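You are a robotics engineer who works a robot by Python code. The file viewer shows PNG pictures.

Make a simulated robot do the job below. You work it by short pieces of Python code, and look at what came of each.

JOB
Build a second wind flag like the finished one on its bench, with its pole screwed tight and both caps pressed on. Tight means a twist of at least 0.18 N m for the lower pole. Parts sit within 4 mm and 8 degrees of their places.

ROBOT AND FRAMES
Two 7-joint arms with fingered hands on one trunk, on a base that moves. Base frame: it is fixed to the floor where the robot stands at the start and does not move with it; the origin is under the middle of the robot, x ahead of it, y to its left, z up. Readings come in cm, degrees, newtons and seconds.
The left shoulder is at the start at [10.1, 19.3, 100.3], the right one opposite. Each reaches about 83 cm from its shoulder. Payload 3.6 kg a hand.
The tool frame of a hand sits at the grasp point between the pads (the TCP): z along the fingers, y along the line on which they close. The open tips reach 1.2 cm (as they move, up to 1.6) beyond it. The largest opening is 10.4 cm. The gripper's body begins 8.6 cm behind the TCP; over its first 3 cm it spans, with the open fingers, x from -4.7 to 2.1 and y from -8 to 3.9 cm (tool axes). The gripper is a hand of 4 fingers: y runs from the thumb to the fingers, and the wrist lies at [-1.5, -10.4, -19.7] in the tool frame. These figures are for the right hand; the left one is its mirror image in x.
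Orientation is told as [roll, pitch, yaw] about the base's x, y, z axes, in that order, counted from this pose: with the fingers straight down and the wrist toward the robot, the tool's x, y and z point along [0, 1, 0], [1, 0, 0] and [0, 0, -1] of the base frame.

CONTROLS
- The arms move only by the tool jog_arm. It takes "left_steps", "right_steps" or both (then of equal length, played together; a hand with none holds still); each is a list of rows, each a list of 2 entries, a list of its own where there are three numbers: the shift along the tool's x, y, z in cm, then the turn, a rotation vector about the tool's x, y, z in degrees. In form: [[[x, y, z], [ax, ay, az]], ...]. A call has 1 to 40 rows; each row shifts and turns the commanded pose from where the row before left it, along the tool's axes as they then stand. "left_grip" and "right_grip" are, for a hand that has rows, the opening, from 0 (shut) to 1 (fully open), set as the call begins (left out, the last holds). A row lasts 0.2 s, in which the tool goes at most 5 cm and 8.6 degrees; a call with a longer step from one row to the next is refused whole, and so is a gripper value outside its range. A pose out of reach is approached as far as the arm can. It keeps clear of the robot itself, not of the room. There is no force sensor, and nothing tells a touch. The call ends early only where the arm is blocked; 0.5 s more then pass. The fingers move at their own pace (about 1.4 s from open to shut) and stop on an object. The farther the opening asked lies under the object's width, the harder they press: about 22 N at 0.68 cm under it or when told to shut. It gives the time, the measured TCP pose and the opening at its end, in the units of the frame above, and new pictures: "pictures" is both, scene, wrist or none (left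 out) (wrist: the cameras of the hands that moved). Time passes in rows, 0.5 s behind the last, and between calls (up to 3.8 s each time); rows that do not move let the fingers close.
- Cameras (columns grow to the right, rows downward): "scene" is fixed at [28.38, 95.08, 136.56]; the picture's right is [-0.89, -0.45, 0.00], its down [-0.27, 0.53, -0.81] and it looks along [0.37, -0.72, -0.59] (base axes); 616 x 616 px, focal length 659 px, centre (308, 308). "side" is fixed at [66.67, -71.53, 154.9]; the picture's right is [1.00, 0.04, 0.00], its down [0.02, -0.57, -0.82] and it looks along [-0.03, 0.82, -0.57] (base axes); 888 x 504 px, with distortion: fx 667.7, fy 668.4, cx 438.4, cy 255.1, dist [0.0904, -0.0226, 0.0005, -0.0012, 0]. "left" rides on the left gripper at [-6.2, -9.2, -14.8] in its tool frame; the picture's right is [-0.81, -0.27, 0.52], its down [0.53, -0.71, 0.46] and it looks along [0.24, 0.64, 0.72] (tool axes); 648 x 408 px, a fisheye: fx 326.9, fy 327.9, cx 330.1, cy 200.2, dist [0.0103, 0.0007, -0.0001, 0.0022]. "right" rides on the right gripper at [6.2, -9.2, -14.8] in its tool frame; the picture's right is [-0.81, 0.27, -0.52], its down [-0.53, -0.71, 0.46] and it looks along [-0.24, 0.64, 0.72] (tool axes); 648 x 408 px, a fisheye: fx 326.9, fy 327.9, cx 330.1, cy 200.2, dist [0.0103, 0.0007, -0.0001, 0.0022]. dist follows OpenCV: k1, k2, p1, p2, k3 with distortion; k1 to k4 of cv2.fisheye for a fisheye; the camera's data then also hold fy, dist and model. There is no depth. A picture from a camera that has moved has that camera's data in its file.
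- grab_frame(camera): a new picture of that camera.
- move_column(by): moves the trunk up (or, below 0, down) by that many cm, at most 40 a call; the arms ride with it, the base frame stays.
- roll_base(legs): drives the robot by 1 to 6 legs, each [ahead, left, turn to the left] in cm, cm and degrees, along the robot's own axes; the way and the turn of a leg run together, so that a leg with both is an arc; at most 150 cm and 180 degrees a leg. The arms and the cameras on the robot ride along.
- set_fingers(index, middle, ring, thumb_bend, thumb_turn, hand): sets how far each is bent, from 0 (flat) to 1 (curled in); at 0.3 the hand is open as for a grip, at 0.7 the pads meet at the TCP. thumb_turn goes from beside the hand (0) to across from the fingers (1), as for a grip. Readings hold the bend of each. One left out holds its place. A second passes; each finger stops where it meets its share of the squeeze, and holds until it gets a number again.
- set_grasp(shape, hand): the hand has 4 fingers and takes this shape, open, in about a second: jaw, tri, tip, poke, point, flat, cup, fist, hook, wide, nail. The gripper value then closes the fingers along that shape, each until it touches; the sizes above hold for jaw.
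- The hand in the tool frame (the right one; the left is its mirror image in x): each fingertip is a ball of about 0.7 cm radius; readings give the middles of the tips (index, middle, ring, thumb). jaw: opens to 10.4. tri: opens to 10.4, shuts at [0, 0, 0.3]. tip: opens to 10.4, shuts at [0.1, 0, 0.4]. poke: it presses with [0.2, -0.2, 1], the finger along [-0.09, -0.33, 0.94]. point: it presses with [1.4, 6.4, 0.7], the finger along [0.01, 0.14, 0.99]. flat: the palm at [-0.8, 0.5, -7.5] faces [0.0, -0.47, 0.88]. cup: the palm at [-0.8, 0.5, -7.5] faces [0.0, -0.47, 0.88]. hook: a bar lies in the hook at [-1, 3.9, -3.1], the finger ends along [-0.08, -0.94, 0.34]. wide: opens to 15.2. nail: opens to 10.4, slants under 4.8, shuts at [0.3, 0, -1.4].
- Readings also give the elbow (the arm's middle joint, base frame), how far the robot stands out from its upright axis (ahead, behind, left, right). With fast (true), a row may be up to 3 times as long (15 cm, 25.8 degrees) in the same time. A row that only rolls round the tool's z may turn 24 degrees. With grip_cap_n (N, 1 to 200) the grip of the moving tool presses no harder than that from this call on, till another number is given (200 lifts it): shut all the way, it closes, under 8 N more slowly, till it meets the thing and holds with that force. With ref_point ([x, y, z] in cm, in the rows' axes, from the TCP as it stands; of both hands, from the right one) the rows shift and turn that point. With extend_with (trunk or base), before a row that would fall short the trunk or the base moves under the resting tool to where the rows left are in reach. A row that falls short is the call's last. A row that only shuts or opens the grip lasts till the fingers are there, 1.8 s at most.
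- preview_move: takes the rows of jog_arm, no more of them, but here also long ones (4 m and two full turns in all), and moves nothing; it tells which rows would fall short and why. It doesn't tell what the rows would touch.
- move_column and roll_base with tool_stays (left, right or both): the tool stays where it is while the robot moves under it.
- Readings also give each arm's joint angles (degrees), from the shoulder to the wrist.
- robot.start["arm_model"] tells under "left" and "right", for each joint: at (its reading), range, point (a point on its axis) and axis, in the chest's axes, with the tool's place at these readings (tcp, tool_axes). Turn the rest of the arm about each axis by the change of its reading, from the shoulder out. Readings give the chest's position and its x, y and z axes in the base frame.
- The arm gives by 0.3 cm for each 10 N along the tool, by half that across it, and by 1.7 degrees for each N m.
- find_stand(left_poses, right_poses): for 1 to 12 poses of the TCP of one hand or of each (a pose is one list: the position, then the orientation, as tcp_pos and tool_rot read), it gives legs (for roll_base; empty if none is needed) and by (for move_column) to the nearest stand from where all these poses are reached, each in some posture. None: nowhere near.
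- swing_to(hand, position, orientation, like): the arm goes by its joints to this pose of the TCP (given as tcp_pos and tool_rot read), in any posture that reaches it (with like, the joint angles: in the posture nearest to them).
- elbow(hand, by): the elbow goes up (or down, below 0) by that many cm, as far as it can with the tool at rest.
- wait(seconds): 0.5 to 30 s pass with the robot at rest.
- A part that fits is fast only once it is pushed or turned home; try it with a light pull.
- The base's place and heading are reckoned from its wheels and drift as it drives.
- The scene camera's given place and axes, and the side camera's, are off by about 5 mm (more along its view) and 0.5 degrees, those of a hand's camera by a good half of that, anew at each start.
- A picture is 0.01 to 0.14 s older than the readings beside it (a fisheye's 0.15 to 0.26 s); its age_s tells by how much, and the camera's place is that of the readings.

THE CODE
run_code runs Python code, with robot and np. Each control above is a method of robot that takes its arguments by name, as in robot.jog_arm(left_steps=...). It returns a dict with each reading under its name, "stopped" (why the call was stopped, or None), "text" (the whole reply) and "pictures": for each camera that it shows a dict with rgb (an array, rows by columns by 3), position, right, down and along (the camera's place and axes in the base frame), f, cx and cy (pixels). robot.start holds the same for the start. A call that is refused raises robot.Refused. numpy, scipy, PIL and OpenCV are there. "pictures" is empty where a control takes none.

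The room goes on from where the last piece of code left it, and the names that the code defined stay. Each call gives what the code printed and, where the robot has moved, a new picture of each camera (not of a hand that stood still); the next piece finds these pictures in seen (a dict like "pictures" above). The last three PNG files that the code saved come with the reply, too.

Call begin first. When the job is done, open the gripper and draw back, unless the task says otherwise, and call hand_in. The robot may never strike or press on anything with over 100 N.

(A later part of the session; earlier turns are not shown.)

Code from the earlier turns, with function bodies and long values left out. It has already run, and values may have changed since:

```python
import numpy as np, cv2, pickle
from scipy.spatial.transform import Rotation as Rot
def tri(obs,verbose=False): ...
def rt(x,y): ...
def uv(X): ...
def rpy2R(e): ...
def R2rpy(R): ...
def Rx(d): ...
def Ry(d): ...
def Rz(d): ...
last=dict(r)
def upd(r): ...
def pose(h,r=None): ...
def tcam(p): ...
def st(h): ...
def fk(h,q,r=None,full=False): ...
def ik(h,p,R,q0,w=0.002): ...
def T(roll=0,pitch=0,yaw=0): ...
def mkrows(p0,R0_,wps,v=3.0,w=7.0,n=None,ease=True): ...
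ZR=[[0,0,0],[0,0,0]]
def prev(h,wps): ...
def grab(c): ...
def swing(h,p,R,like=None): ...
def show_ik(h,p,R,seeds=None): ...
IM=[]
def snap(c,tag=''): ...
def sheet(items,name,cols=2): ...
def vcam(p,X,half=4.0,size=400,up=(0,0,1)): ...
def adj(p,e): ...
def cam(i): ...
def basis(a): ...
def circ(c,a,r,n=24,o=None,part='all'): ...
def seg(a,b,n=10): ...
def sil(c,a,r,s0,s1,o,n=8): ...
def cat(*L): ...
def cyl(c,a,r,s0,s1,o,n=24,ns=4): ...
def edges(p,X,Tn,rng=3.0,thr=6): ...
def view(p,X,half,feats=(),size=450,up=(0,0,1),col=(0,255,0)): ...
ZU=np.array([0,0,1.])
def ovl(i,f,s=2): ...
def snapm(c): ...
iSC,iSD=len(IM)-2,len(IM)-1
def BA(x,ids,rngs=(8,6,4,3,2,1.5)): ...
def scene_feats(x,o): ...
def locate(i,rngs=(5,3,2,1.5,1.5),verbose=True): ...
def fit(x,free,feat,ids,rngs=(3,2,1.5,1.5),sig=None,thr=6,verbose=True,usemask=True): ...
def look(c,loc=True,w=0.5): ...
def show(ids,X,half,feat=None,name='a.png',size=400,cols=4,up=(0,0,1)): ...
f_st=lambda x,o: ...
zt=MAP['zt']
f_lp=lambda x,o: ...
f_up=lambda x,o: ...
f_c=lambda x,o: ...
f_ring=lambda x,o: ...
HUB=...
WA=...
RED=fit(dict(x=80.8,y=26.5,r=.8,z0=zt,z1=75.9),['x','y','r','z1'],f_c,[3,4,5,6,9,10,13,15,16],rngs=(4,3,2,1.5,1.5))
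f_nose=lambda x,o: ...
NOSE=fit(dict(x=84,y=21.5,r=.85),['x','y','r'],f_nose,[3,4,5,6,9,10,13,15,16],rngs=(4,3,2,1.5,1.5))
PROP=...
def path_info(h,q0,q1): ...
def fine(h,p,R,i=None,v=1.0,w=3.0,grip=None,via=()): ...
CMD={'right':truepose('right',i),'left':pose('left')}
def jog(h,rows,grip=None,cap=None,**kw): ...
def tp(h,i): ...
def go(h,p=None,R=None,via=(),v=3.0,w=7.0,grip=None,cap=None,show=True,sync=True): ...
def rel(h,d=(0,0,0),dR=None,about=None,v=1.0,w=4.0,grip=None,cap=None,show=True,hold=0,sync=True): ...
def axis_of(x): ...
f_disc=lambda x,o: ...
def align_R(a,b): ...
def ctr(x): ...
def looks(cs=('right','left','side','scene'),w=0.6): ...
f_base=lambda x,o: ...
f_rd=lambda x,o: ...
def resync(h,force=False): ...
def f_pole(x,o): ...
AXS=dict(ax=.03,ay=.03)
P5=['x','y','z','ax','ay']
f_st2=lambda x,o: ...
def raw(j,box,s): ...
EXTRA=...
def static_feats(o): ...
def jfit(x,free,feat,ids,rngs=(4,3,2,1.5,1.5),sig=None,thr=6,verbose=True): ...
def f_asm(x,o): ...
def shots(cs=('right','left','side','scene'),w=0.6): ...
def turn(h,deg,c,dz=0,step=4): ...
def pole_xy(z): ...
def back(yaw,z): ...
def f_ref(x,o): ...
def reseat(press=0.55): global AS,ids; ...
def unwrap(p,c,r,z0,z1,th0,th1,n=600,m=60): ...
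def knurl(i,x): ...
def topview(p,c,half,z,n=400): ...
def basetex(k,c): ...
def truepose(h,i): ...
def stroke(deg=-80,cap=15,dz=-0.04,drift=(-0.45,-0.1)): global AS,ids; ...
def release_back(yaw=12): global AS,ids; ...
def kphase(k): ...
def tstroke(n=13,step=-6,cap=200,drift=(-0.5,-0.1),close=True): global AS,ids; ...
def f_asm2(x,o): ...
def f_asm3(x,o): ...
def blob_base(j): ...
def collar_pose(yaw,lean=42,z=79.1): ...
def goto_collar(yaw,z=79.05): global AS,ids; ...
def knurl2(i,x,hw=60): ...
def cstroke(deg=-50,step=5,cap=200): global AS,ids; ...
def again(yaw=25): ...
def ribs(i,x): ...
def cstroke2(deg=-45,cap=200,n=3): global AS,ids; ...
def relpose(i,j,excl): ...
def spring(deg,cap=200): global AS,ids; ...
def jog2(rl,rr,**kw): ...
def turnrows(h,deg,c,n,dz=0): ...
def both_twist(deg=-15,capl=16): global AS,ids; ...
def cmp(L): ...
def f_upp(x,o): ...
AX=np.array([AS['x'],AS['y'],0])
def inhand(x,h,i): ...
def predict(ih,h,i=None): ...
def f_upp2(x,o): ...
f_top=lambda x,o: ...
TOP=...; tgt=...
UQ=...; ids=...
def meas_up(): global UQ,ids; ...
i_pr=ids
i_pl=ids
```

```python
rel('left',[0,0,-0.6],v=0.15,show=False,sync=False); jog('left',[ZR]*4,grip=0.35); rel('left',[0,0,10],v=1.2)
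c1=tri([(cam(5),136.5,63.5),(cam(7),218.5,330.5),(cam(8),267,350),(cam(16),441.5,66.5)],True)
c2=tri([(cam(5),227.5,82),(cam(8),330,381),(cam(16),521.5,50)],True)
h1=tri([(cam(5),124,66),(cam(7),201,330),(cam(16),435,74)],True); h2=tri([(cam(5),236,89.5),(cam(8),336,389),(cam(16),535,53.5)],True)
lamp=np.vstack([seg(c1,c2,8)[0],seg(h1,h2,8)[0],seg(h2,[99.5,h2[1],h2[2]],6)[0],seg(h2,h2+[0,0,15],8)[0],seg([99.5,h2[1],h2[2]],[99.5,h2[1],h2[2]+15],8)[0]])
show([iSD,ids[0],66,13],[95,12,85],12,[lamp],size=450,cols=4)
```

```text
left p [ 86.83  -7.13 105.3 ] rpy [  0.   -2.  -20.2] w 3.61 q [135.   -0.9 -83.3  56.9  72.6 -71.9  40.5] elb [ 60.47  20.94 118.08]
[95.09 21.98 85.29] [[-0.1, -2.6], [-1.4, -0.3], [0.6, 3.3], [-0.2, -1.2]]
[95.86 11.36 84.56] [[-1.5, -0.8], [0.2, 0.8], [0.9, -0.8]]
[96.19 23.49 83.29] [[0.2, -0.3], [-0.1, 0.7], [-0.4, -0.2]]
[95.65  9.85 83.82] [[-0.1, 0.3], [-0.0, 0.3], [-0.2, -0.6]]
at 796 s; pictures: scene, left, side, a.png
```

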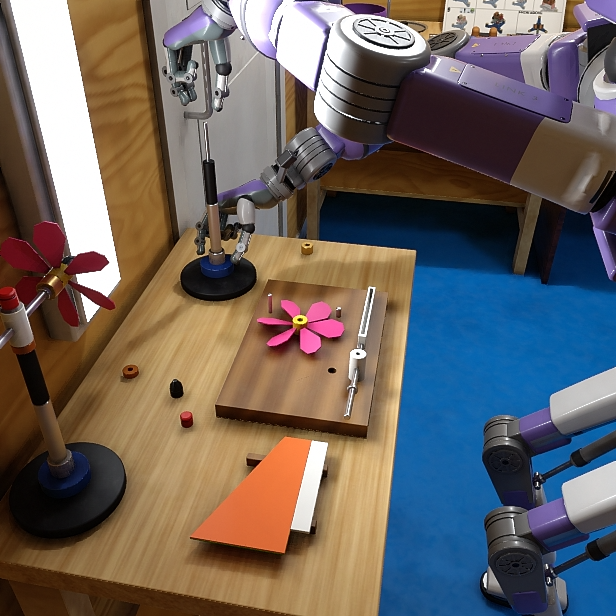

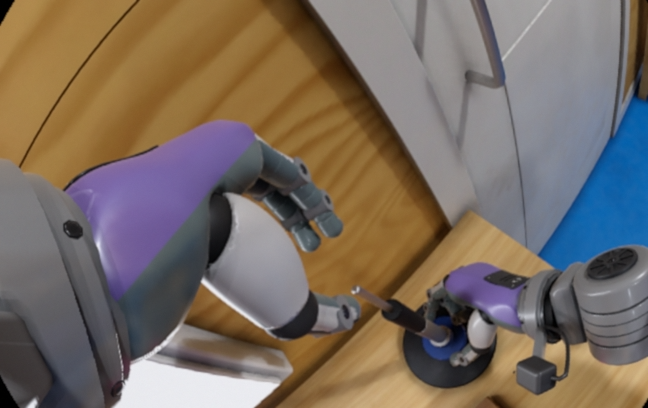

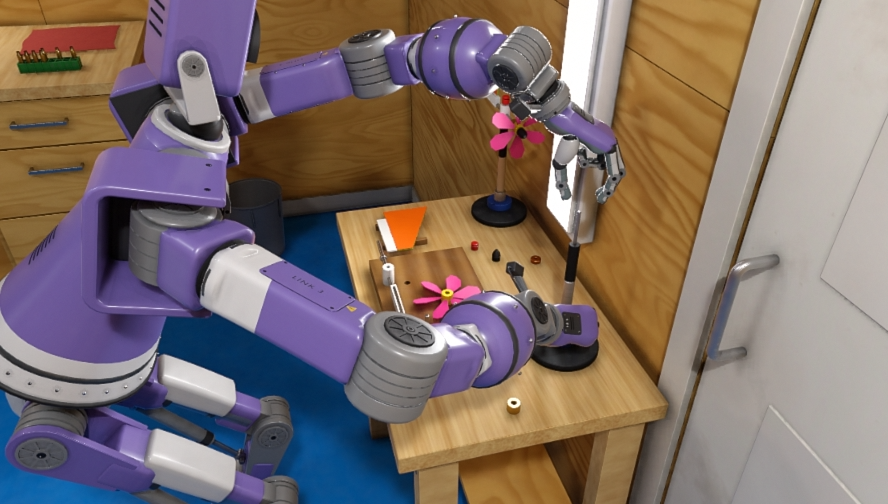

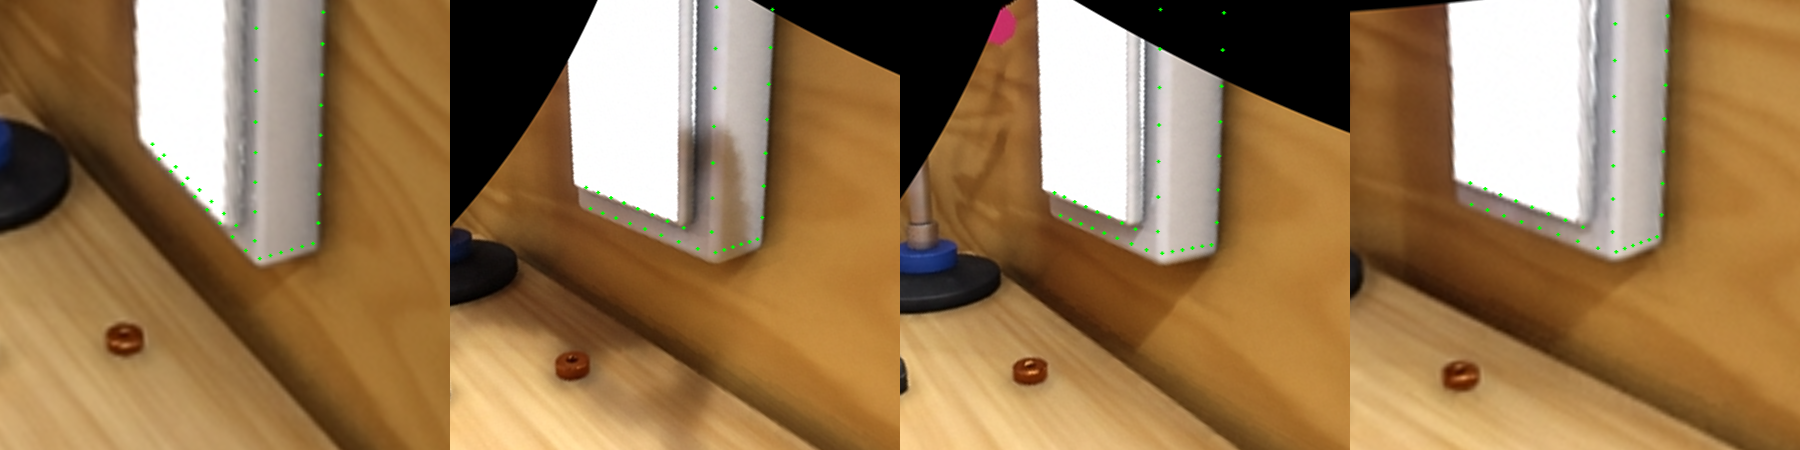

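```python
def hand_spheres(h,yo=2.5,shape='tip'):
    S_=[(0.1,yo,.4,.7),(.5,yo+1.2,-1.8,.95),(.9,yo+2.2,-4.6,1.05),(1.2,3,-8.5,1.1),(1.2,2.8,-11,1.1),(0,-yo,.3,.7),(0,-yo-1.3,-1.8,1.0),(0,-yo-2.2,-5,1.3),(0,-4.6,-8,1.9)]
    if shape=='tip': S_+=[(-1,3,-2.3,1),(-2.7,3,-2.3,1),(-1,0.3,-2.6,1),(-2.7,0.3,-2.8,1),(-.9,-.4,-5,.7),(-2.5,-.7,-5.6,.7)]
    elif shape=='tri': S_+=[(-.85,yo,.4,.7),(-.9,yo+1.2,-1.8,.95),(-1,yo+2.2,-4.6,1.05),(-2.7,3,-2.3,1),(-2.7,0.3,-2.8,1),(-2.5,-.7,-5.6,.7)]
    else: S_+=[(x,yo+a,z,r) for x in (-1.1,-2.8) for a,z,r in ((0,.3,.7),(1.2,-1.8,.95),(2.2,-4.6,1.05))]
    S_+=[(-3.6,2.8,-6,1.1),(-3.6,2.8,-9,1.1),(-1.2,2.8,-11,1.1),(-3.3,-1,-10,1.5),(.8,-1,-10.5,1.5),(-1.3,-3,-11,3),(-1.5,-6,-14,4.0),(-1.5,-10.4,-19.7,5.8),(6.2,-9.2,-15.8,2.6),(4,-9,-18.5,1.5)]
    S_=np.array(S_,float)
    if h=='left': S_[:,0]*=-1
    return S_
def body(h,p,R,q=None,yo=2.5,shape='tip'):
    S_=hand_spheres(h,yo,shape); C_=np.c_[S_[:,:3]@R.T+p,S_[:,3]]
    if q is not None:
        J=fk(h,q,full=True)[2]; w,e,s=J[5],J[3],J[1]; d=(e-w)/np.linalg.norm(e-w)
        C_=np.vstack([C_,np.r_[w+d*12,7.3],np.r_[w+d*21,4.8],np.r_[e,7.3],np.r_[(e+s)/2,5.5]])
    return C_
OBS={'table':('box',[53.7,-23.7,70],[98,49.1,74.12]),'board':('box',[57.4,-5.5,74],[77.4,24.6,76.46]),'wall':('box',[99,-80,0],[120,100,200]),'doorframe':('box',[97.5,-40,0],[120,-23,200]),'lamp':('box',[94.5,9.8,83.4],[100,23.5,160]),
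 'handle':('box',[92,-42,80],[100,-33,112]),'refpole':('cap',[90.9,39.3,75],[90.9,39.3,102.5],1.3),'refprop':('box',[85.3,26.5,93.2],[97,33,104.5]),'refvane':('box',[86,42,97],[92,60,113]),
 'pole':('cap',[AX[0],AX[1],78],[AX[0],AX[1],102],1.0),'base':('box',[AX[0]-5,AX[1]-5,74],[AX[0]+5,AX[1]+5,76]),'pin1':('cap',[75.1,3.5,76],[75.1,3.5,79.8],.4),'prop':('box',[64.5,2,76],[75,12.5,78.7]),'arm':('box',[58.8,-3,76],[61.2,27,80.5]),
 'nose':('cap',[84.1,21.3,74],[84.1,21.3,76.2],.85),'red':('cap',[80.9,26.4,74],[80.9,26.4,75.2],.8),'brass':('cap',[73.4,-19,74],[73.4,-19,74.8],1.1),'vane':('box',[63,29,74],[75,45,76.2])}
def clear(C_,skip=()):
    out={}
    for n,o in OBS.items():
        if n in skip: continue
        a,b=np.array(o[1],float),np.array(o[2],float); X=C_[:,:3]
        if o[0]=='box': d=np.linalg.norm(np.maximum(np.maximum(a-X,X-b),0),axis=1)-C_[:,3]
        else: t=np.clip((X-a)@(b-a)/((b-a)@(b-a)),0,1); d=np.linalg.norm(X-a-t[:,None]*(b-a),axis=1)-C_[:,3]-o[3]
        out[n]=(round(float(d.min()),1),int(d.argmin()))
    return out
def check(h,wps,yo=2.5,shape='tip',n=4,thr=4,skip=(),other=True,oshape='tip'):
    q=np.array(last[h+'_joint angles'],float); p0,R0_=CMD[h]; oh='left' if h=='right' else 'right'
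    O=body(oh,*CMD[oh],np.array(last[oh+'_joint angles']),shape=oshape)
    for p1,R1 in wps:
        p1=np.array(p1,float); rv=Rot.from_matrix(R0_.T@R1).as_rotvec(); worst={}; em=0
        for s in np.linspace(0,1,n+1)[1:]:
            p=p0+(p1-p0)*s; R=R0_@Rot.from_rotvec(rv*s).as_matrix(); q,e=ik(h,p,R,q,w=0.01); em=max(em,e); C_=body(h,p,R,q,yo,shape); c=clear(C_,skip)
            D_=np.linalg.norm(C_[:,None,:3]-O[None,:,:3],axis=2)-C_[:,None,3]-O[None,:,3]; c['other']=(round(float(D_.min()),1),int(D_.min(1).argmin()))
            for k,v in c.items():
                if v[0]<worst.get(k,(thr,))[0]: worst[k]=v
        print(p1,'q',q.round(),'err %.2f'%em,worst); p0,R0_=p1,R1
def LEAN(h,lean,yaw): return T(roll=lean if h=='right' else -lean,yaw=yaw)
WAp=np.array([WA['x'],WA['y'],0]); RW=LEAN('left',25,60)
def tcp_for(c,R): return np.array(c,float)-R@np.array([0,0,.35])
pw=tcp_for(WAp+[0,0,zt+.78],RW)
check('left',[([78,4,105],T(yaw=-10)),([80,14,92],LEAN('left',20,35)),(pw+[-4,0,4],RW),(pw+[0,0,2],RW),(pw,RW)])
```

```text
[ 78.   4. 105.] q [137.  24. -84.  98.  72. -84.  65.] err 0.01 {'pole': (1.8, 0)}
[80. 14. 92.] q [120.  39. -89. 113.  47. -87. 117.] err 0.01 {}
[87.87 18.66 79.22] q [106.  30. -93.  87.  32. -81. 136.] err 0.00 {'refprop': (3.2, 17), 'nose': (2.7, 12)}
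[91.87 18.66 77.22] q [105.  24. -93.  72.  33. -74. 131.] err 0.00 {'table': (2.1, 0), 'lamp': (1.0, 2), 'nose': (2.5, 12)}
[91.87 18.66 75.22] q [103.  23. -94.  70.  31. -72. 132.] err 0.00 {'table': (0.1, 0), 'lamp': (1.4, 2), 'nose': (3.0, 12)}
at 796 s; pictures: none, as the robot has not moved
```

```python
go('left',[78,4,105.5],T(yaw=-10)); upd(robot.set_grasp(shape='tip',hand='left'))
go('left',pw+[-4,0,3],RW,via=[([80,14,92],LEAN('left',20,35))],v=2.5,w=6,grip=0.36)
ids=looks(); p,R=tp('left',ids[1]); CMD['left']=(p,R); tips=np.array(last['left_fingertips'])@R.T+p; print(last['left_fingertips'])
WA2=fit(WA,['x','y'],f_ring,[ids[1],ids[3],ids[0]])
show(ids,[90,18.6,77],6,[tips,lambda o:f_ring(WA,o)],size=450,cols=4)
```

```text
left p [ 78.2    3.99 105.46] rpy [  0.   -0.3 -10.1] w 3.61 q [136.1  23.2 -81.5  96.8  71.1 -85.8  63.7] elb [ 58.95  34.03 118.32]
left p [87.88 18.62 78.11] rpy [-24.8   0.   59.9] w 3.73 q [105.8  29.2 -92.3  86.3  31.7 -81.6 135.1] elb [ 57.44  36.98 101.62]
loc 837 right [ 0.19  0.04  0.04 -0.15 -0.06  0.24] n 117 / 150
loc 838 left [ 0.12  0.18 -0.01 -0.31  0.31  0.05] n 35 / 45
left true [87.91 18.18 78.24] [-24.92   0.37  59.78] true-cmd [ 0.03 -0.48  0.03] [-0.28  0.25 -0.23]
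[[0.02, 2.52, 0.29], [0.91, -0.41, -4.68], [2.49, -0.76, -5.44], [0.0, -2.62, 0.31]]
{'x': 91.979, 'y': 18.598} sd [0.01, 0.01] med 0.38 n 82 / 120
at 803 s; pictures: scene, left, side, a.png
```

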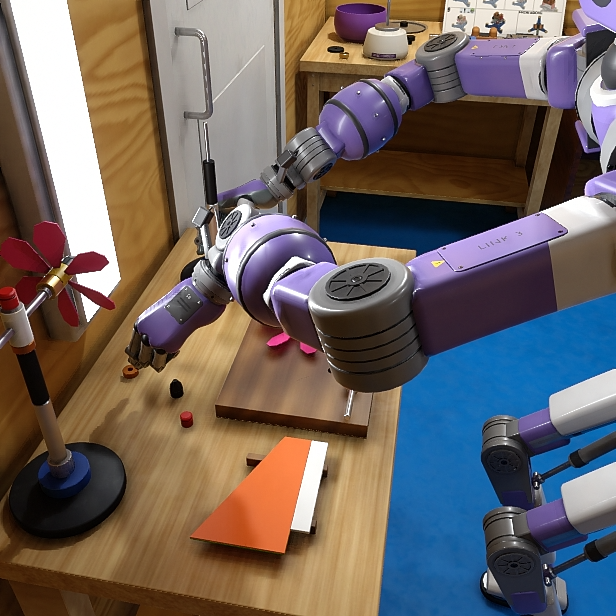

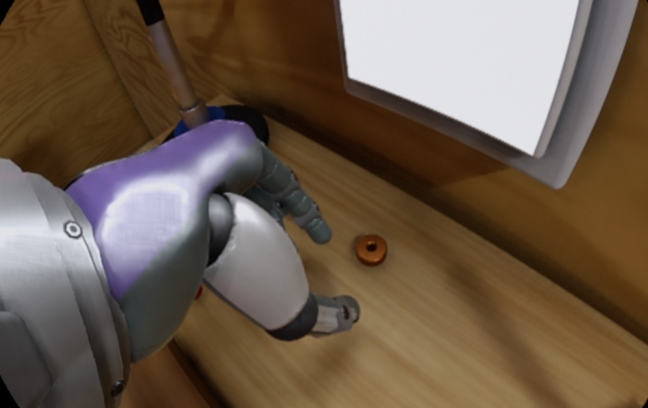

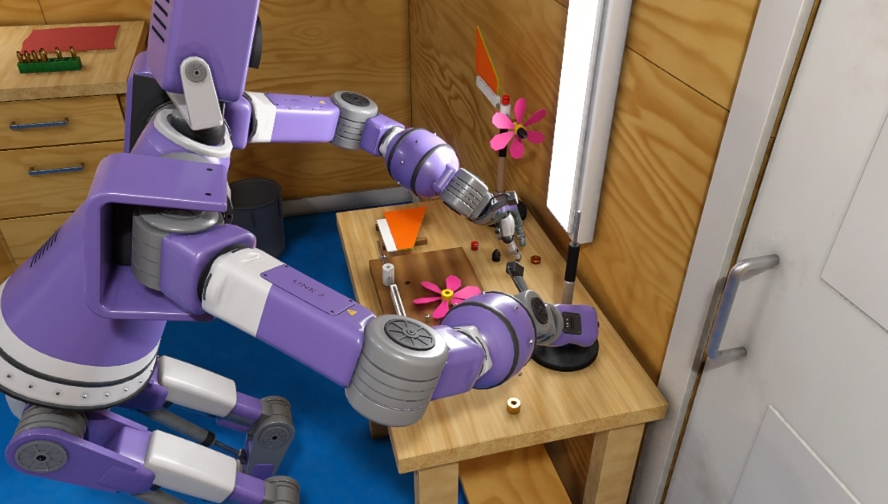

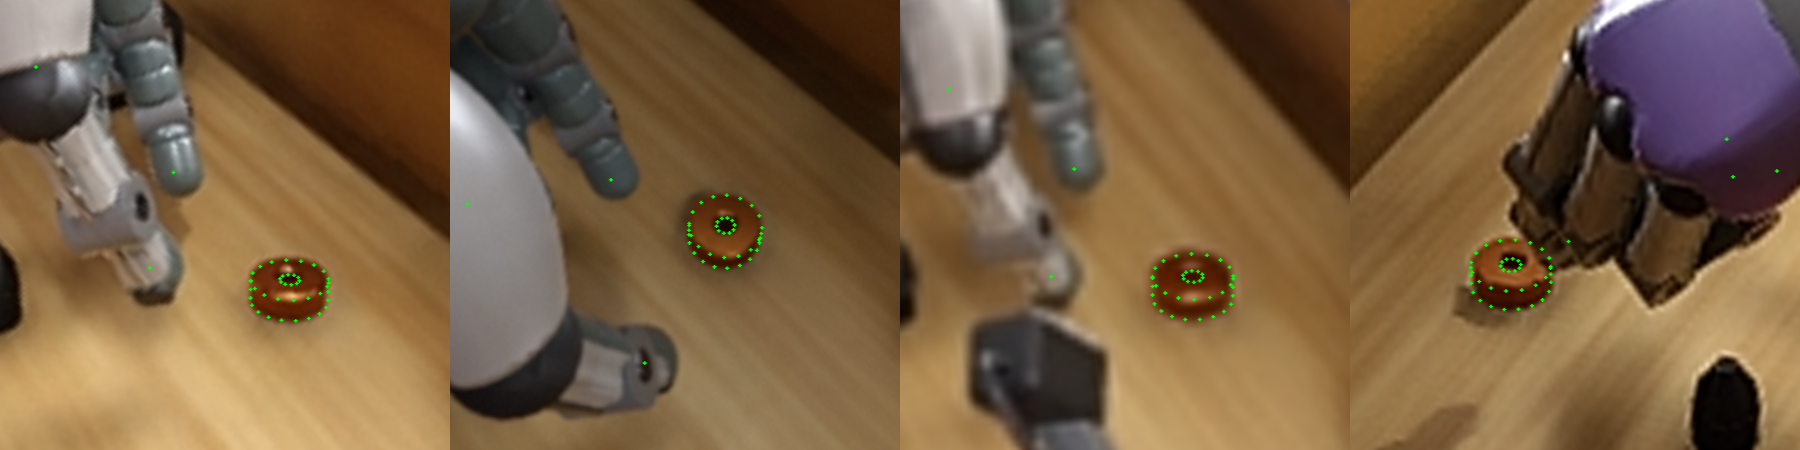

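```python
CMD['left']=((p+pose('left')[0]-[0.03,0.14,0])/2,R)
go('left',pw+[0,0,1.1],RW,via=[(pw+[-1.5,0,1.3],RW)],v=0.7,grip=0.32)
ids=looks(); p,R=tp('left',ids[1]); tips=np.array(last['left_fingertips'])@R.T+p; print(last['left_fingertips'],tips[[0,3]],tips[[0,3]].mean(0))
vs=show(ids,[92,18.6,75.8],3.6,[tips,lambda o:f_ring(WA,o)],size=600,cols=2)
```

```text
left p [92.07 19.17 76.43] rpy [-25.2  -0.3  60. ] w 3.4 q [104.3  24.3 -91.2  72.3  31.1 -74.  130.3] elb [ 58.13  34.28 100.64]
loc 841 right [ 0.2   0.05  0.05 -0.14 -0.08  0.25] n 115 / 149
loc 842 left [ 0.09  0.17 -0.03 -0.22  0.16  0.01] n 28 / 36
left true [92.03 18.83 76.42] [-25.25  -0.07  59.91] true-cmd [0.16 0.17 0.1 ] [-0.07 -0.25 -0.09]
[[0.02, 2.42, 0.38], [0.91, -0.41, -4.68], [2.49, -0.76, -5.44], [0.0, -2.59, 0.29]] [[93.36 20.86 76.07]
 [90.83 16.53 76.15]] [92.1  18.69 76.11]
at 806 s; pictures: scene, left, side, a.png
```

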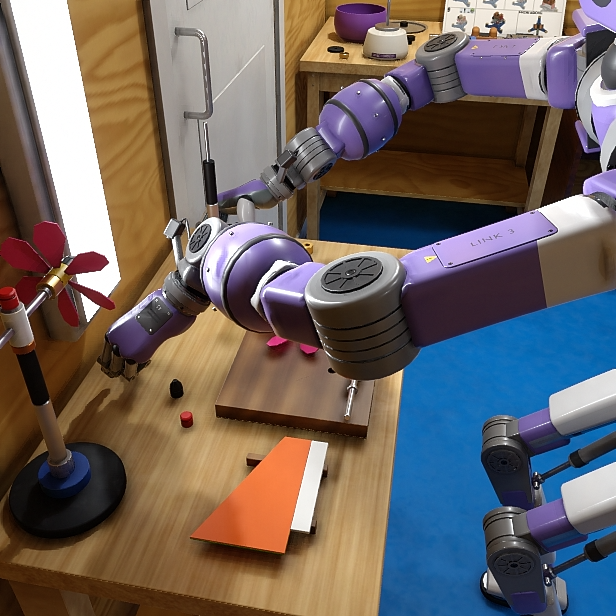

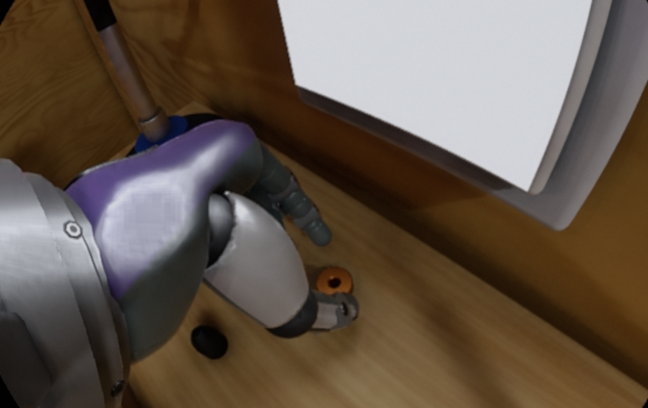

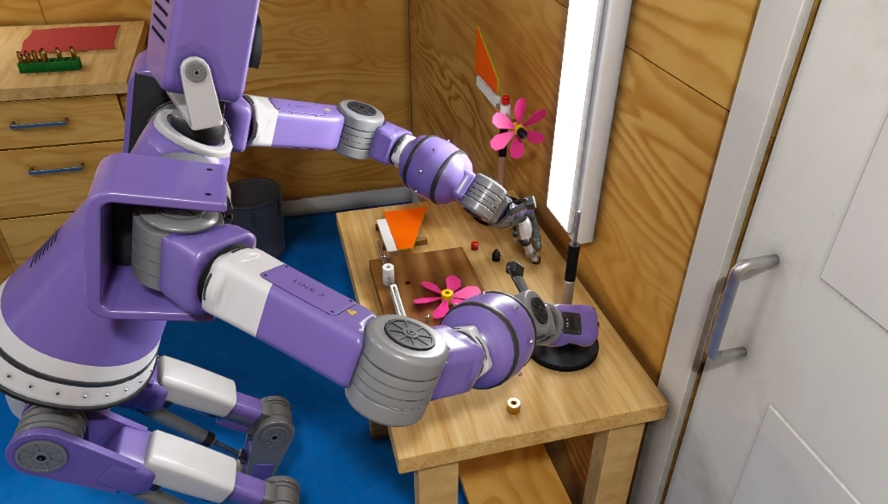

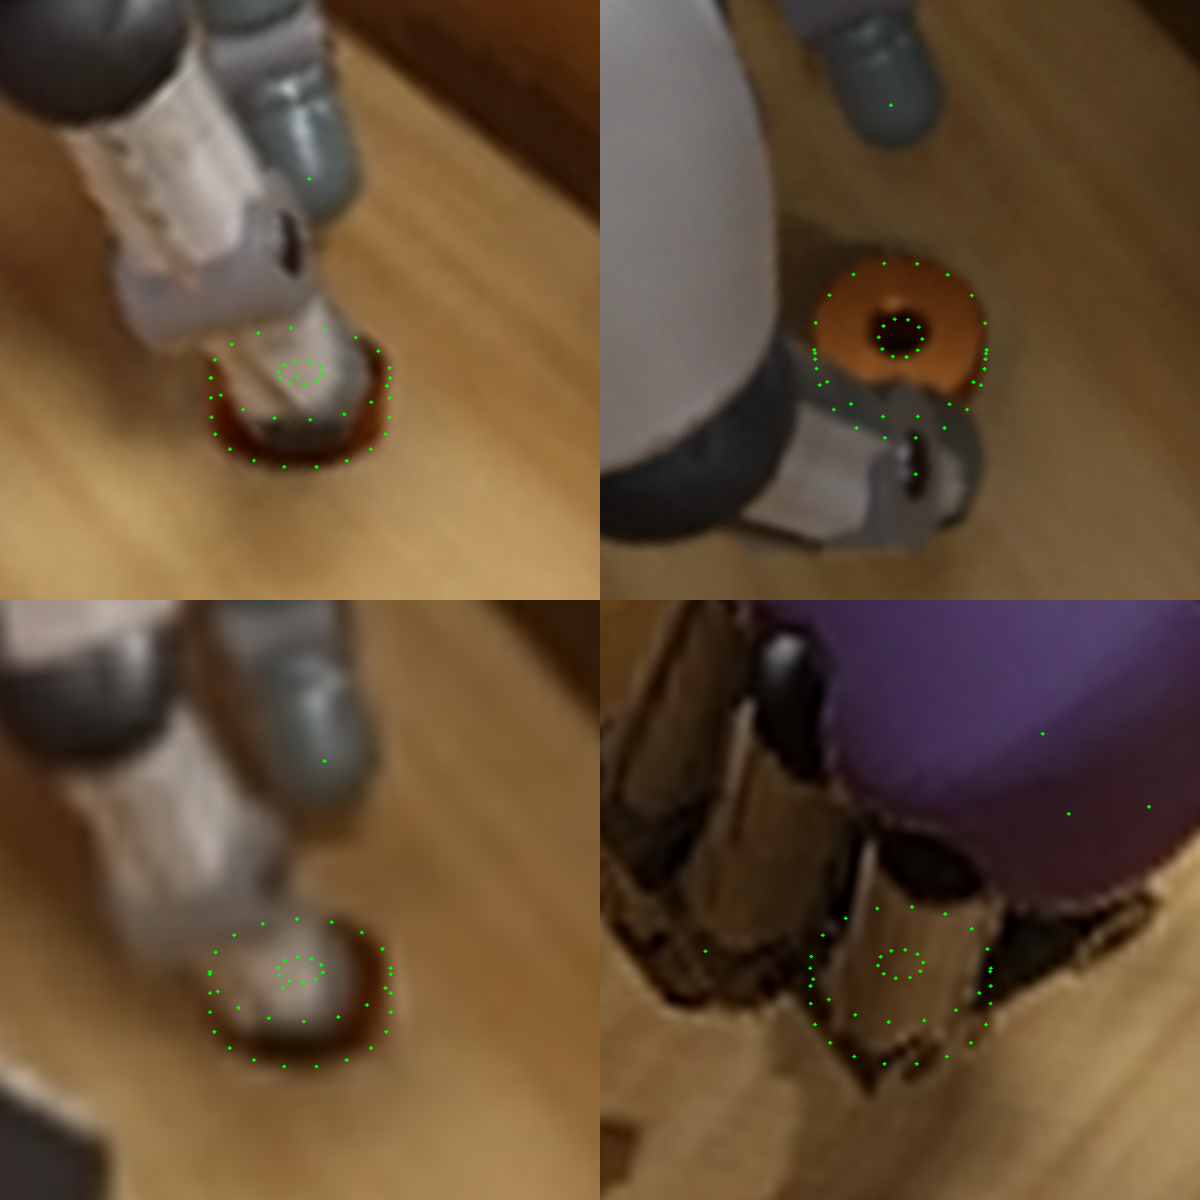

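```python
import inspect
print(WA,RED,NOSE,HUB,PROP)
print(EXTRA)
ids=looks(('left','side','scene'))
print(ids)
show(ids,np.array([92.0,18.6,75.0]),4.0,name='a.png',size=500,cols=3)
```

```text
{'x': np.float64(91.99919624446352), 'y': np.float64(18.587740308759113), 'r': np.float64(1.0905226202125615), 'z0': np.float64(74.12189391357829), 'z1': np.float64(74.78861124509437), 'ri': np.float64(0.27498995642313917)} {'x': np.float64(80.89695297447975), 'y': np.float64(26.378523737135485), 'r': np.float64(0.7643367421737378), 'z0': np.float64(74.12189391357829), 'z1': np.float64(75.61704552988654)} {'x': np.float64(84.09160492128674), 'y': np.float64(21.324550126147553), 'r': np.float64(0.8525273905644574)} {'x': np.float64(59.99583541495024), 'y': np.float64(15.638977122305462), 'r': np.float64(1.1008265908060686), 'z0': np.float64(76.74032700279828), 'z1': np.float64(80.52000492686898), 'ri': np.float64(0.32750266743676437)} {'x': np.float64(69.55941024646323), 'y': np.float64(7.28797812928455), 'r': np.float64(1.1096069646010398), 'z0': np.float64(76.45951566895931), 'z1': np.float64(78.60727866574842), 'ri': np.float64(0.4144045544727062)}
{'wa': <function <lambda> at 0x7f673612ba60>, 'red': <function <lambda> at 0x7f673612b4c0>, 'nose': <function <lambda> at 0x7f673612b420>, 'refblue': <function <lambda> at 0x7f673612b380>}
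loc 845 left [ 0.08  0.16 -0.04 -0.22  0.13 -0.02] n 26 / 34
[845, 846, 847]
at 807 s; pictures: scene, side, a.png
```

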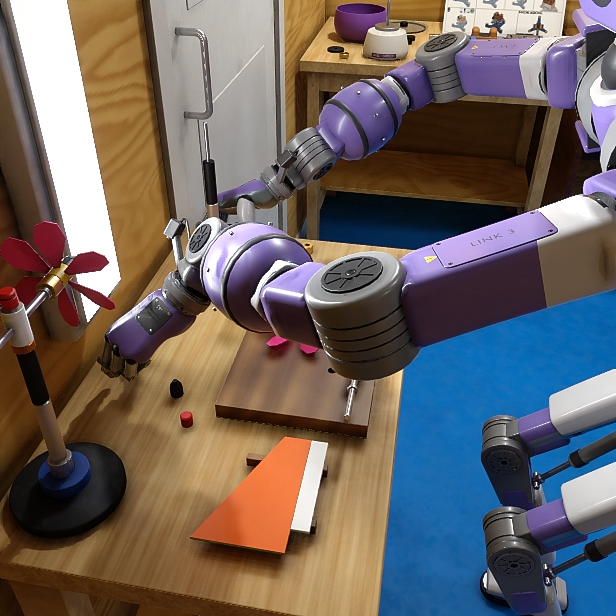

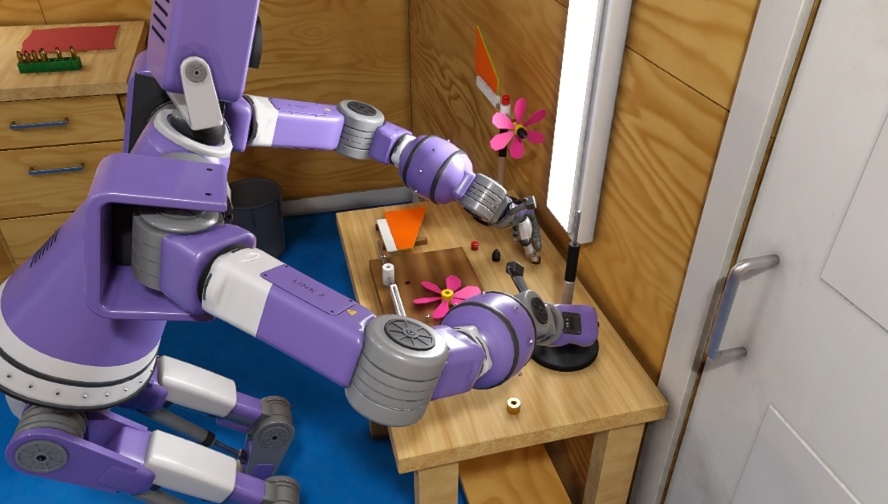

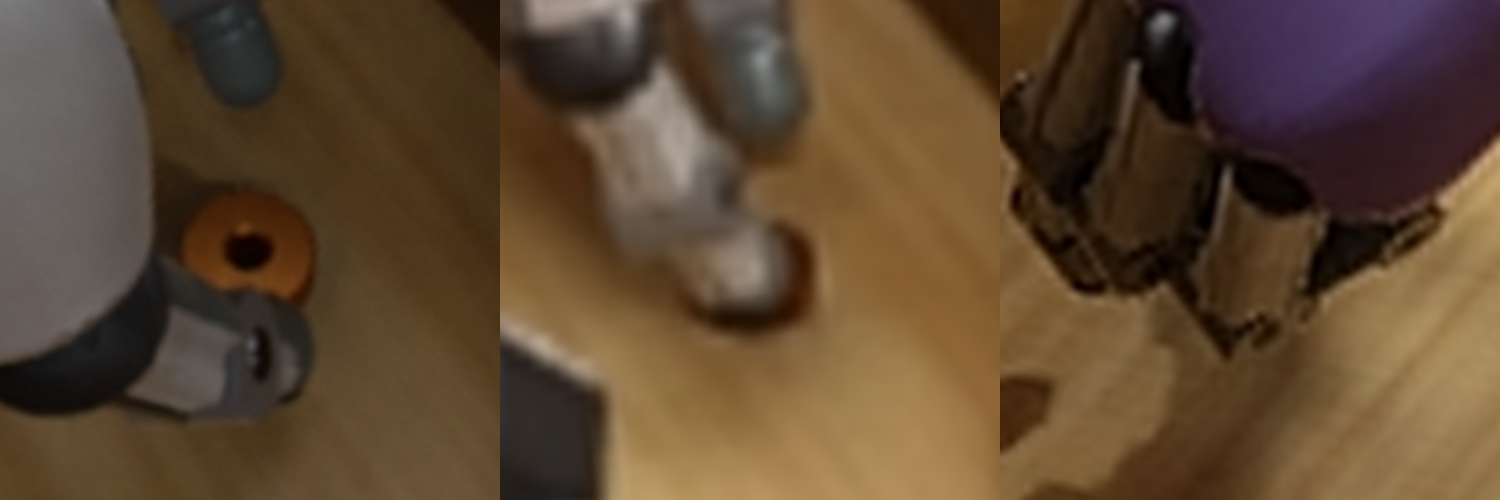

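```python
rel('left',(-0.08,-0.10,-0.7),v=0.5)
rel('left',(0,0,-0.5),v=0.25)
ids=looks(('left','side','scene'))
p,R=tp('left',ids[0])
print([k for k in last if 'left' in k])
print(last.get('left_fingertips'))
show(ids,np.array([92.0,18.6,75.0]),3.0,name='a.png',size=500,cols=3)
```

```text
left p [91.85 19.16 75.76] rpy [-25.1  -0.5  60. ] w 3.4 q [103.5  24.  -91.3  71.9  30.4 -73.6 130.8] elb [ 57.97  34.48 100.45]
  !! off command left [0.05 0.6  0.14] [ 0.38 -0.34 -0.  ]
left p [92.   18.96 75.24] rpy [-25.2  -0.3  60. ] w 3.37 q [103.1  23.7 -91.3  71.1  30.1 -73.  130.8] elb [ 58.04  34.05 100.43]
loc 848 left [ 0.13  0.16 -0.04 -0.2   0.16 -0.02] n 35 / 43
left true [91.91 18.69 75.25] [-25.27  -0.02  59.87] true-cmd [0.12 0.13 0.13] [-0.12 -0.24 -0.13]
['left_tcp_pos', 'left_tool_rot', 'left_gripper_width', 'left_shape', 'left_bend', 'left_fingertips', 'left_joint angles', 'left_elbow', 'trunk travel left (down, up)', "left joints allow a turn about the tool's z of"]
[[0.02, 2.42, 0.38], [0.91, -0.41, -4.68], [2.49, -0.76, -5.44], [-0.1, -2.35, 0.32]]
at 809 s; pictures: scene, left, side, a.png
```

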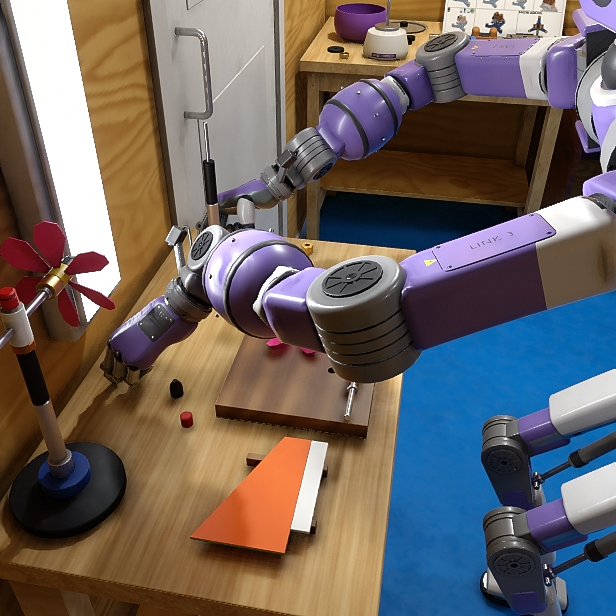

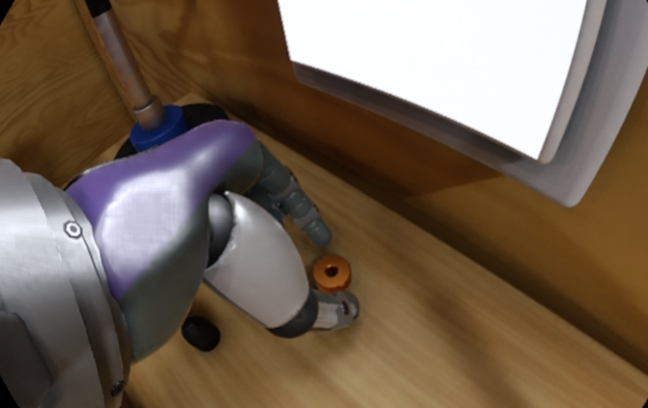

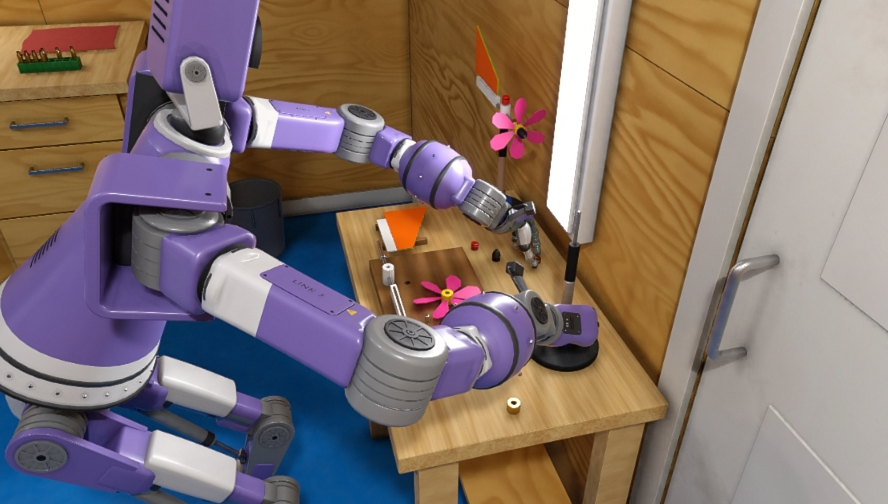

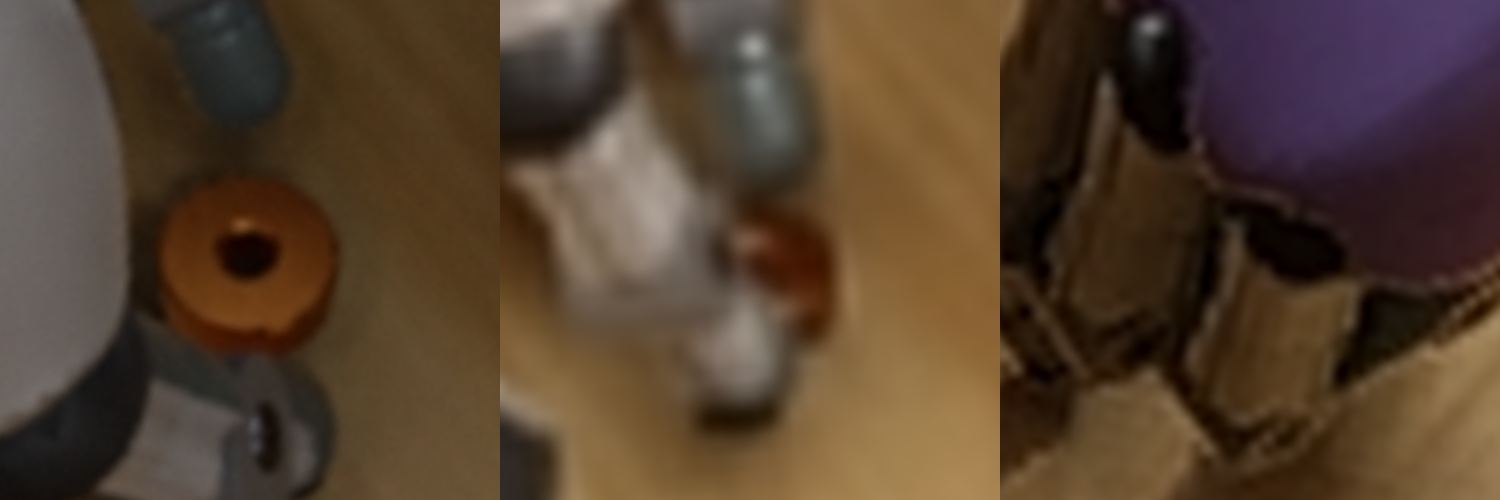

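```python
rel('left',(-0.07,-0.03,-0.10),v=0.25)
jog('left',[ZR],grip=0.0,cap=7); jog('left',[ZR]*6); st('left'); print(last['left_fingertips'])
ids=shots(('left','side'))
rel('left',(0,0,1.0),v=0.3)
ids+=shots(('left','side'))
print(last['left_fingertips'],last['left_gripper_width'])
show(ids,np.array([92.0,18.6,75.0]),3.0,name='a.png',size=400,cols=4)
```

```text
left p [91.97 18.96 75.2 ] rpy [-25.2  -0.2  60. ] w 3.51 q [103.   23.7 -91.3  71.1  30.1 -72.9 130.8] elb [ 57.71  33.92 100.3 ]
left p [91.77 19.06 75.15] rpy [-25.2  -0.2  59.9] w 1.66 q [103.   23.6 -91.3  71.1  30.1 -72.9 130.9] elb [ 58.05  33.92 100.33]
[[0.05, 1.39, 0.37], [0.71, -0.3, -5.89], [2.45, -0.46, -6.58], [-0.18, -1.71, 0.27]]
left p [91.79 18.94 76.04] rpy [-25.1  -0.4  60. ] w 1.65 q [104.5  24.1 -92.3  72.5  31.3 -73.8 131.3] elb [ 57.82  34.52 100.95]
[[-0.11, 1.36, 0.4], [0.8, -0.37, -5.45], [2.47, -0.55, -6.07], [-0.1, -1.79, 0.28]] 1.62
at 815 s; pictures: scene, left, side, a.png
```

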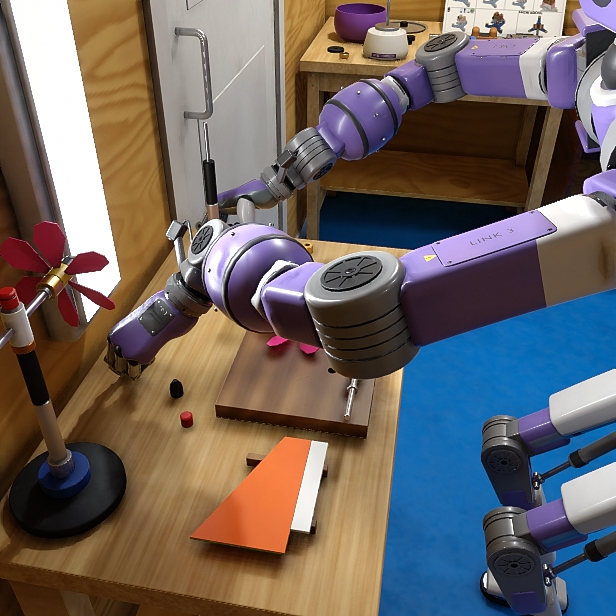

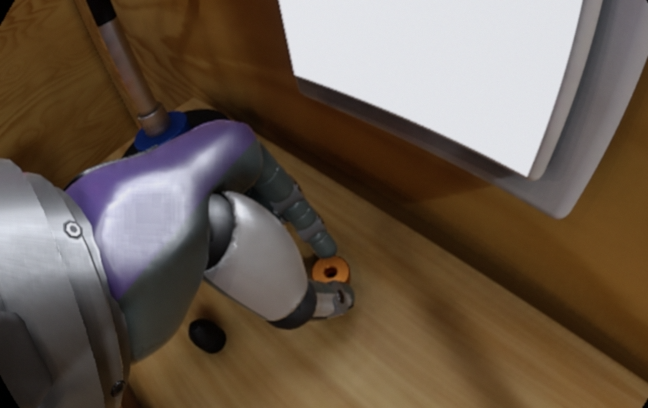

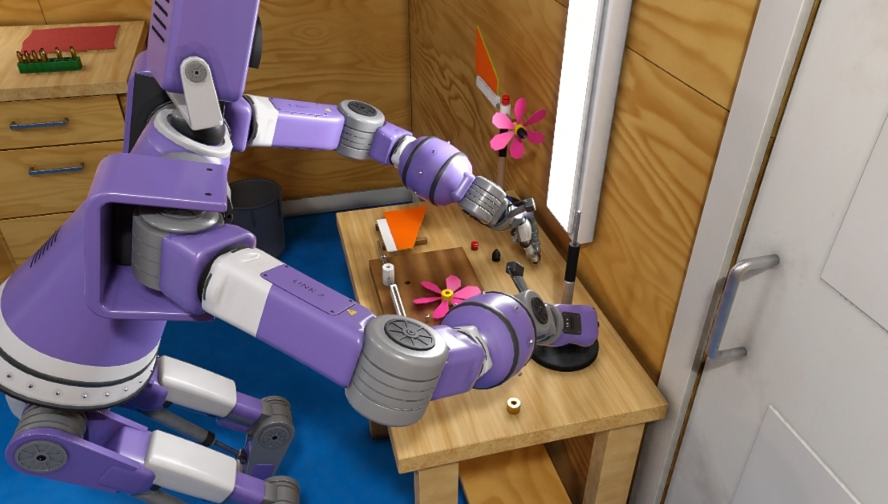

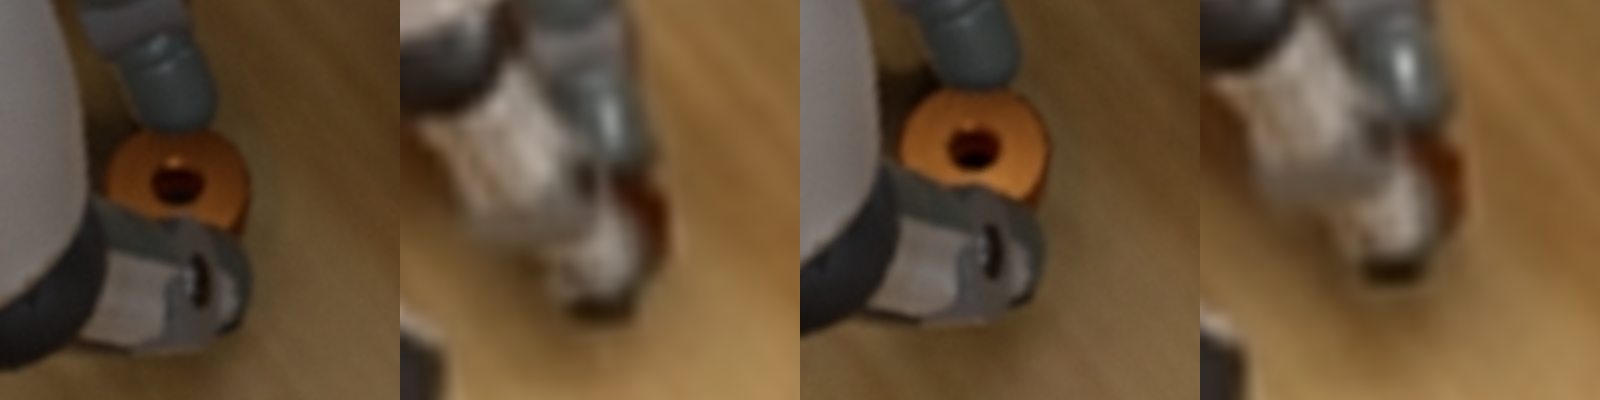

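```python
EXTRA.pop('wa')
for i in ids: locate(i,verbose=IM[i]['cam']=='left')
f_wa=lambda x,o:cat(cyl(ctr(x),axis_of(x),1.09,-.7,0,o,32,2),circ(ctr(x),axis_of(x),.35,14))
for ii in (ids[:2],ids[2:]):
    p,R=tp('left',ii[0]); 
    c=p+R@np.array([0,0,.35]); print('tips mid',c)
    x=dict(x=c[0]-.05,y=c[1]-.1,z=c[2]-.05,ax=0,ay=0)
    x=fit(x,P5,lambda x,o:cat(circ(ctr(x),axis_of(x),1.09,32),circ(ctr(x),axis_of(x),.35,14)),[ii[0]],rngs=(3,2,1.5,1),sig={'ax':.3,'ay':.3,'x':.3,'y':.3,'z':.3})
    vs=show(ii,ctr(x),2.0,lambda o:f_wa(x,o),size=500,cols=2,name='a%d.png'%ii[0])
```

```text
loc 851 left [ 0.25  0.15 -0.   -0.19  0.38 -0.08] n 30 / 34
loc 853 left [ 0.03  0.17  0.02 -0.38  0.15 -0.12] n 14 / 20
left true [91.9  18.64 75.23] [-25.4    0.02  59.88] true-cmd [ 0.18  0.11 -0.79] [-0.22 -0.33 -0.12]
tips mid [92.03 18.57 74.91]
{'x': 91.94, 'y': 18.502, 'z': 74.985, 'ax': -0.038, 'ay': -0.023} sd [0.071, 0.091, 0.214, 0.058, 0.047] med 0.33 n 19 / 25
left true [91.76 18.94 76.16] [-25.2    0.09  60.1 ] true-cmd [0.04 0.4  0.14] [-0.18 -0.13  0.1 ]
tips mid [91.89 18.86 75.84]
{'x': 91.73, 'y': 18.788, 'z': 75.951, 'ax': -0.072, 'ay': -0.019} sd [0.068, 0.09, 0.211, 0.056, 0.046] med 0.22 n 22 / 26
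at 815 s; pictures: a851.png, a853.png
```

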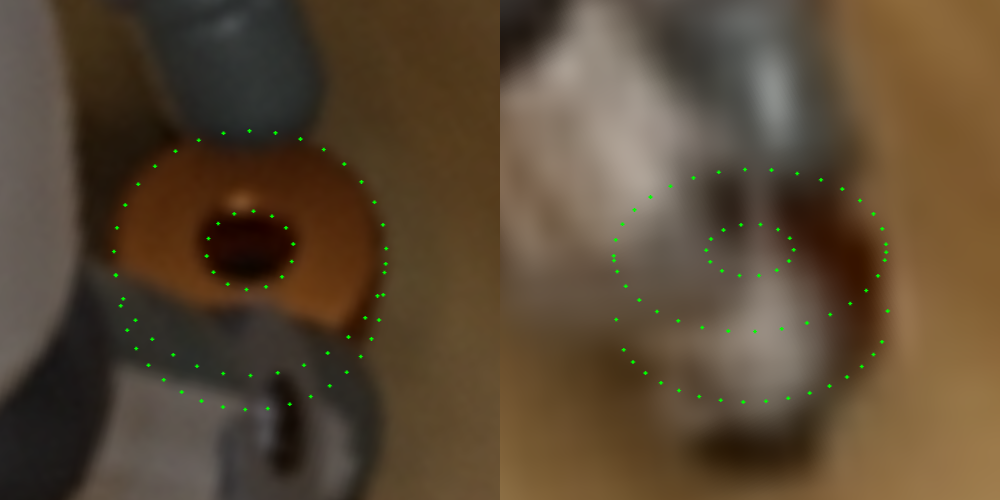

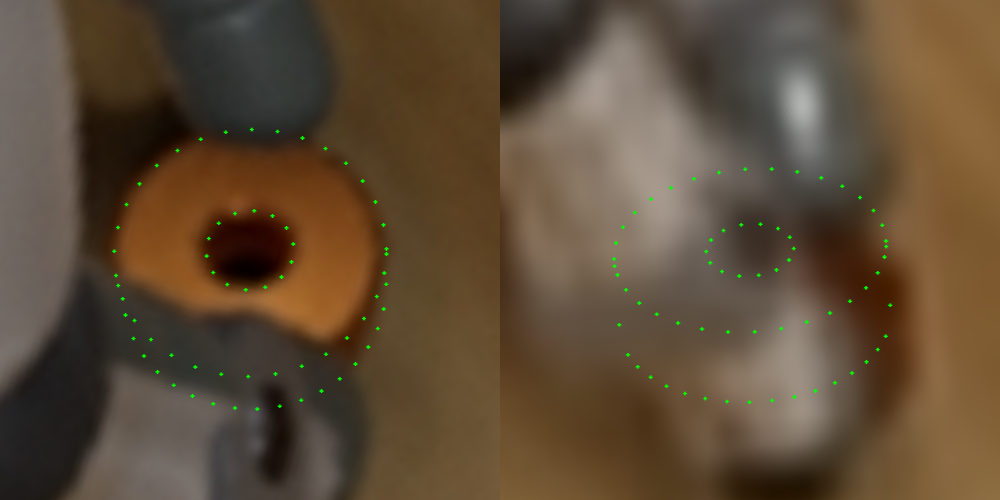

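```python
rel('left',(0,0,-1.0),v=0.3)
jog('left',[ZR],grip=0.27,cap=7); jog('left',[ZR]*3)
i0=look('left'); tp('left',i0); print(last['left_fingertips'])
for k in range(3):
    rel('left',(0,0,-0.1),v=0.3,show=False)
    i=look('left'); p,R=tp('left',i); print(last['left_fingertips'])
show([i0,i],np.array([92.0,18.6,74.8]),2.5,name='a.png',size=500,cols=2)
```

```text
left p [91.82 18.94 75.14] rpy [-25.3  -0.3  60. ] w 1.65 q [103.6  23.7 -92.3  71.4  30.5 -72.8 131.5] elb [ 58.21  34.22 100.33]
loc 855 left [ 0.22  0.22 -0.04 -0.22  0.31 -0.17] n 30 / 35
left true [91.87 18.69 75.32] [-25.47   0.03  60.01] true-cmd [0.15 0.15 0.3 ] [-0.26 -0.39  0.01]
[[0.0, 2.24, 0.31], [0.87, -0.47, -4.73], [2.49, -0.63, -5.51], [0.06, -2.3, 0.33]]
  !! off command left [0.15 0.53 0.32] [ 0.07 -0.27 -0.1 ]
loc 856 left [ 0.15  0.14  0.01 -0.2   0.22 -0.13] n 31 / 35
left true [91.9  18.63 75.34] [-25.63   0.19  59.96] true-cmd [0.18 0.1  0.42] [-0.48 -0.45 -0.04]
[[-0.05, 2.2, 0.42], [0.87, -0.47, -4.73], [2.49, -0.63, -5.51], [0.06, -2.3, 0.33]]
  !! off command left [0.13 0.43 0.48] [-0.06 -0.31  0.1 ]
loc 857 left [ 0.14  0.14 -0.02 -0.17  0.19 -0.13] n 31 / 35
left true [91.89 18.6  75.31] [-25.62   0.19  59.96] true-cmd [0.17 0.07 0.49] [-0.48 -0.44 -0.04]
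[[-0.05, 2.2, 0.42], [0.87, -0.47, -4.73], [2.49, -0.63, -5.51], [0.04, -2.25, 0.34]]
  !! off command left [0.12 0.41 0.56] [-0.11 -0.4   0.1 ]
loc 858 left [ 0.14  0.15 -0.   -0.2   0.23 -0.1 ] n 33 / 36
left true [91.89 18.6  75.31] [-25.68   0.26  59.9 ] true-cmd [0.17 0.07 0.59] [-0.57 -0.46 -0.1 ]
[[-0.05, 2.2, 0.42], [0.87, -0.47, -4.73], [2.49, -0.63, -5.51], [0.04, -2.25, 0.34]]
at 823 s; pictures: scene, left, side, a.png
```

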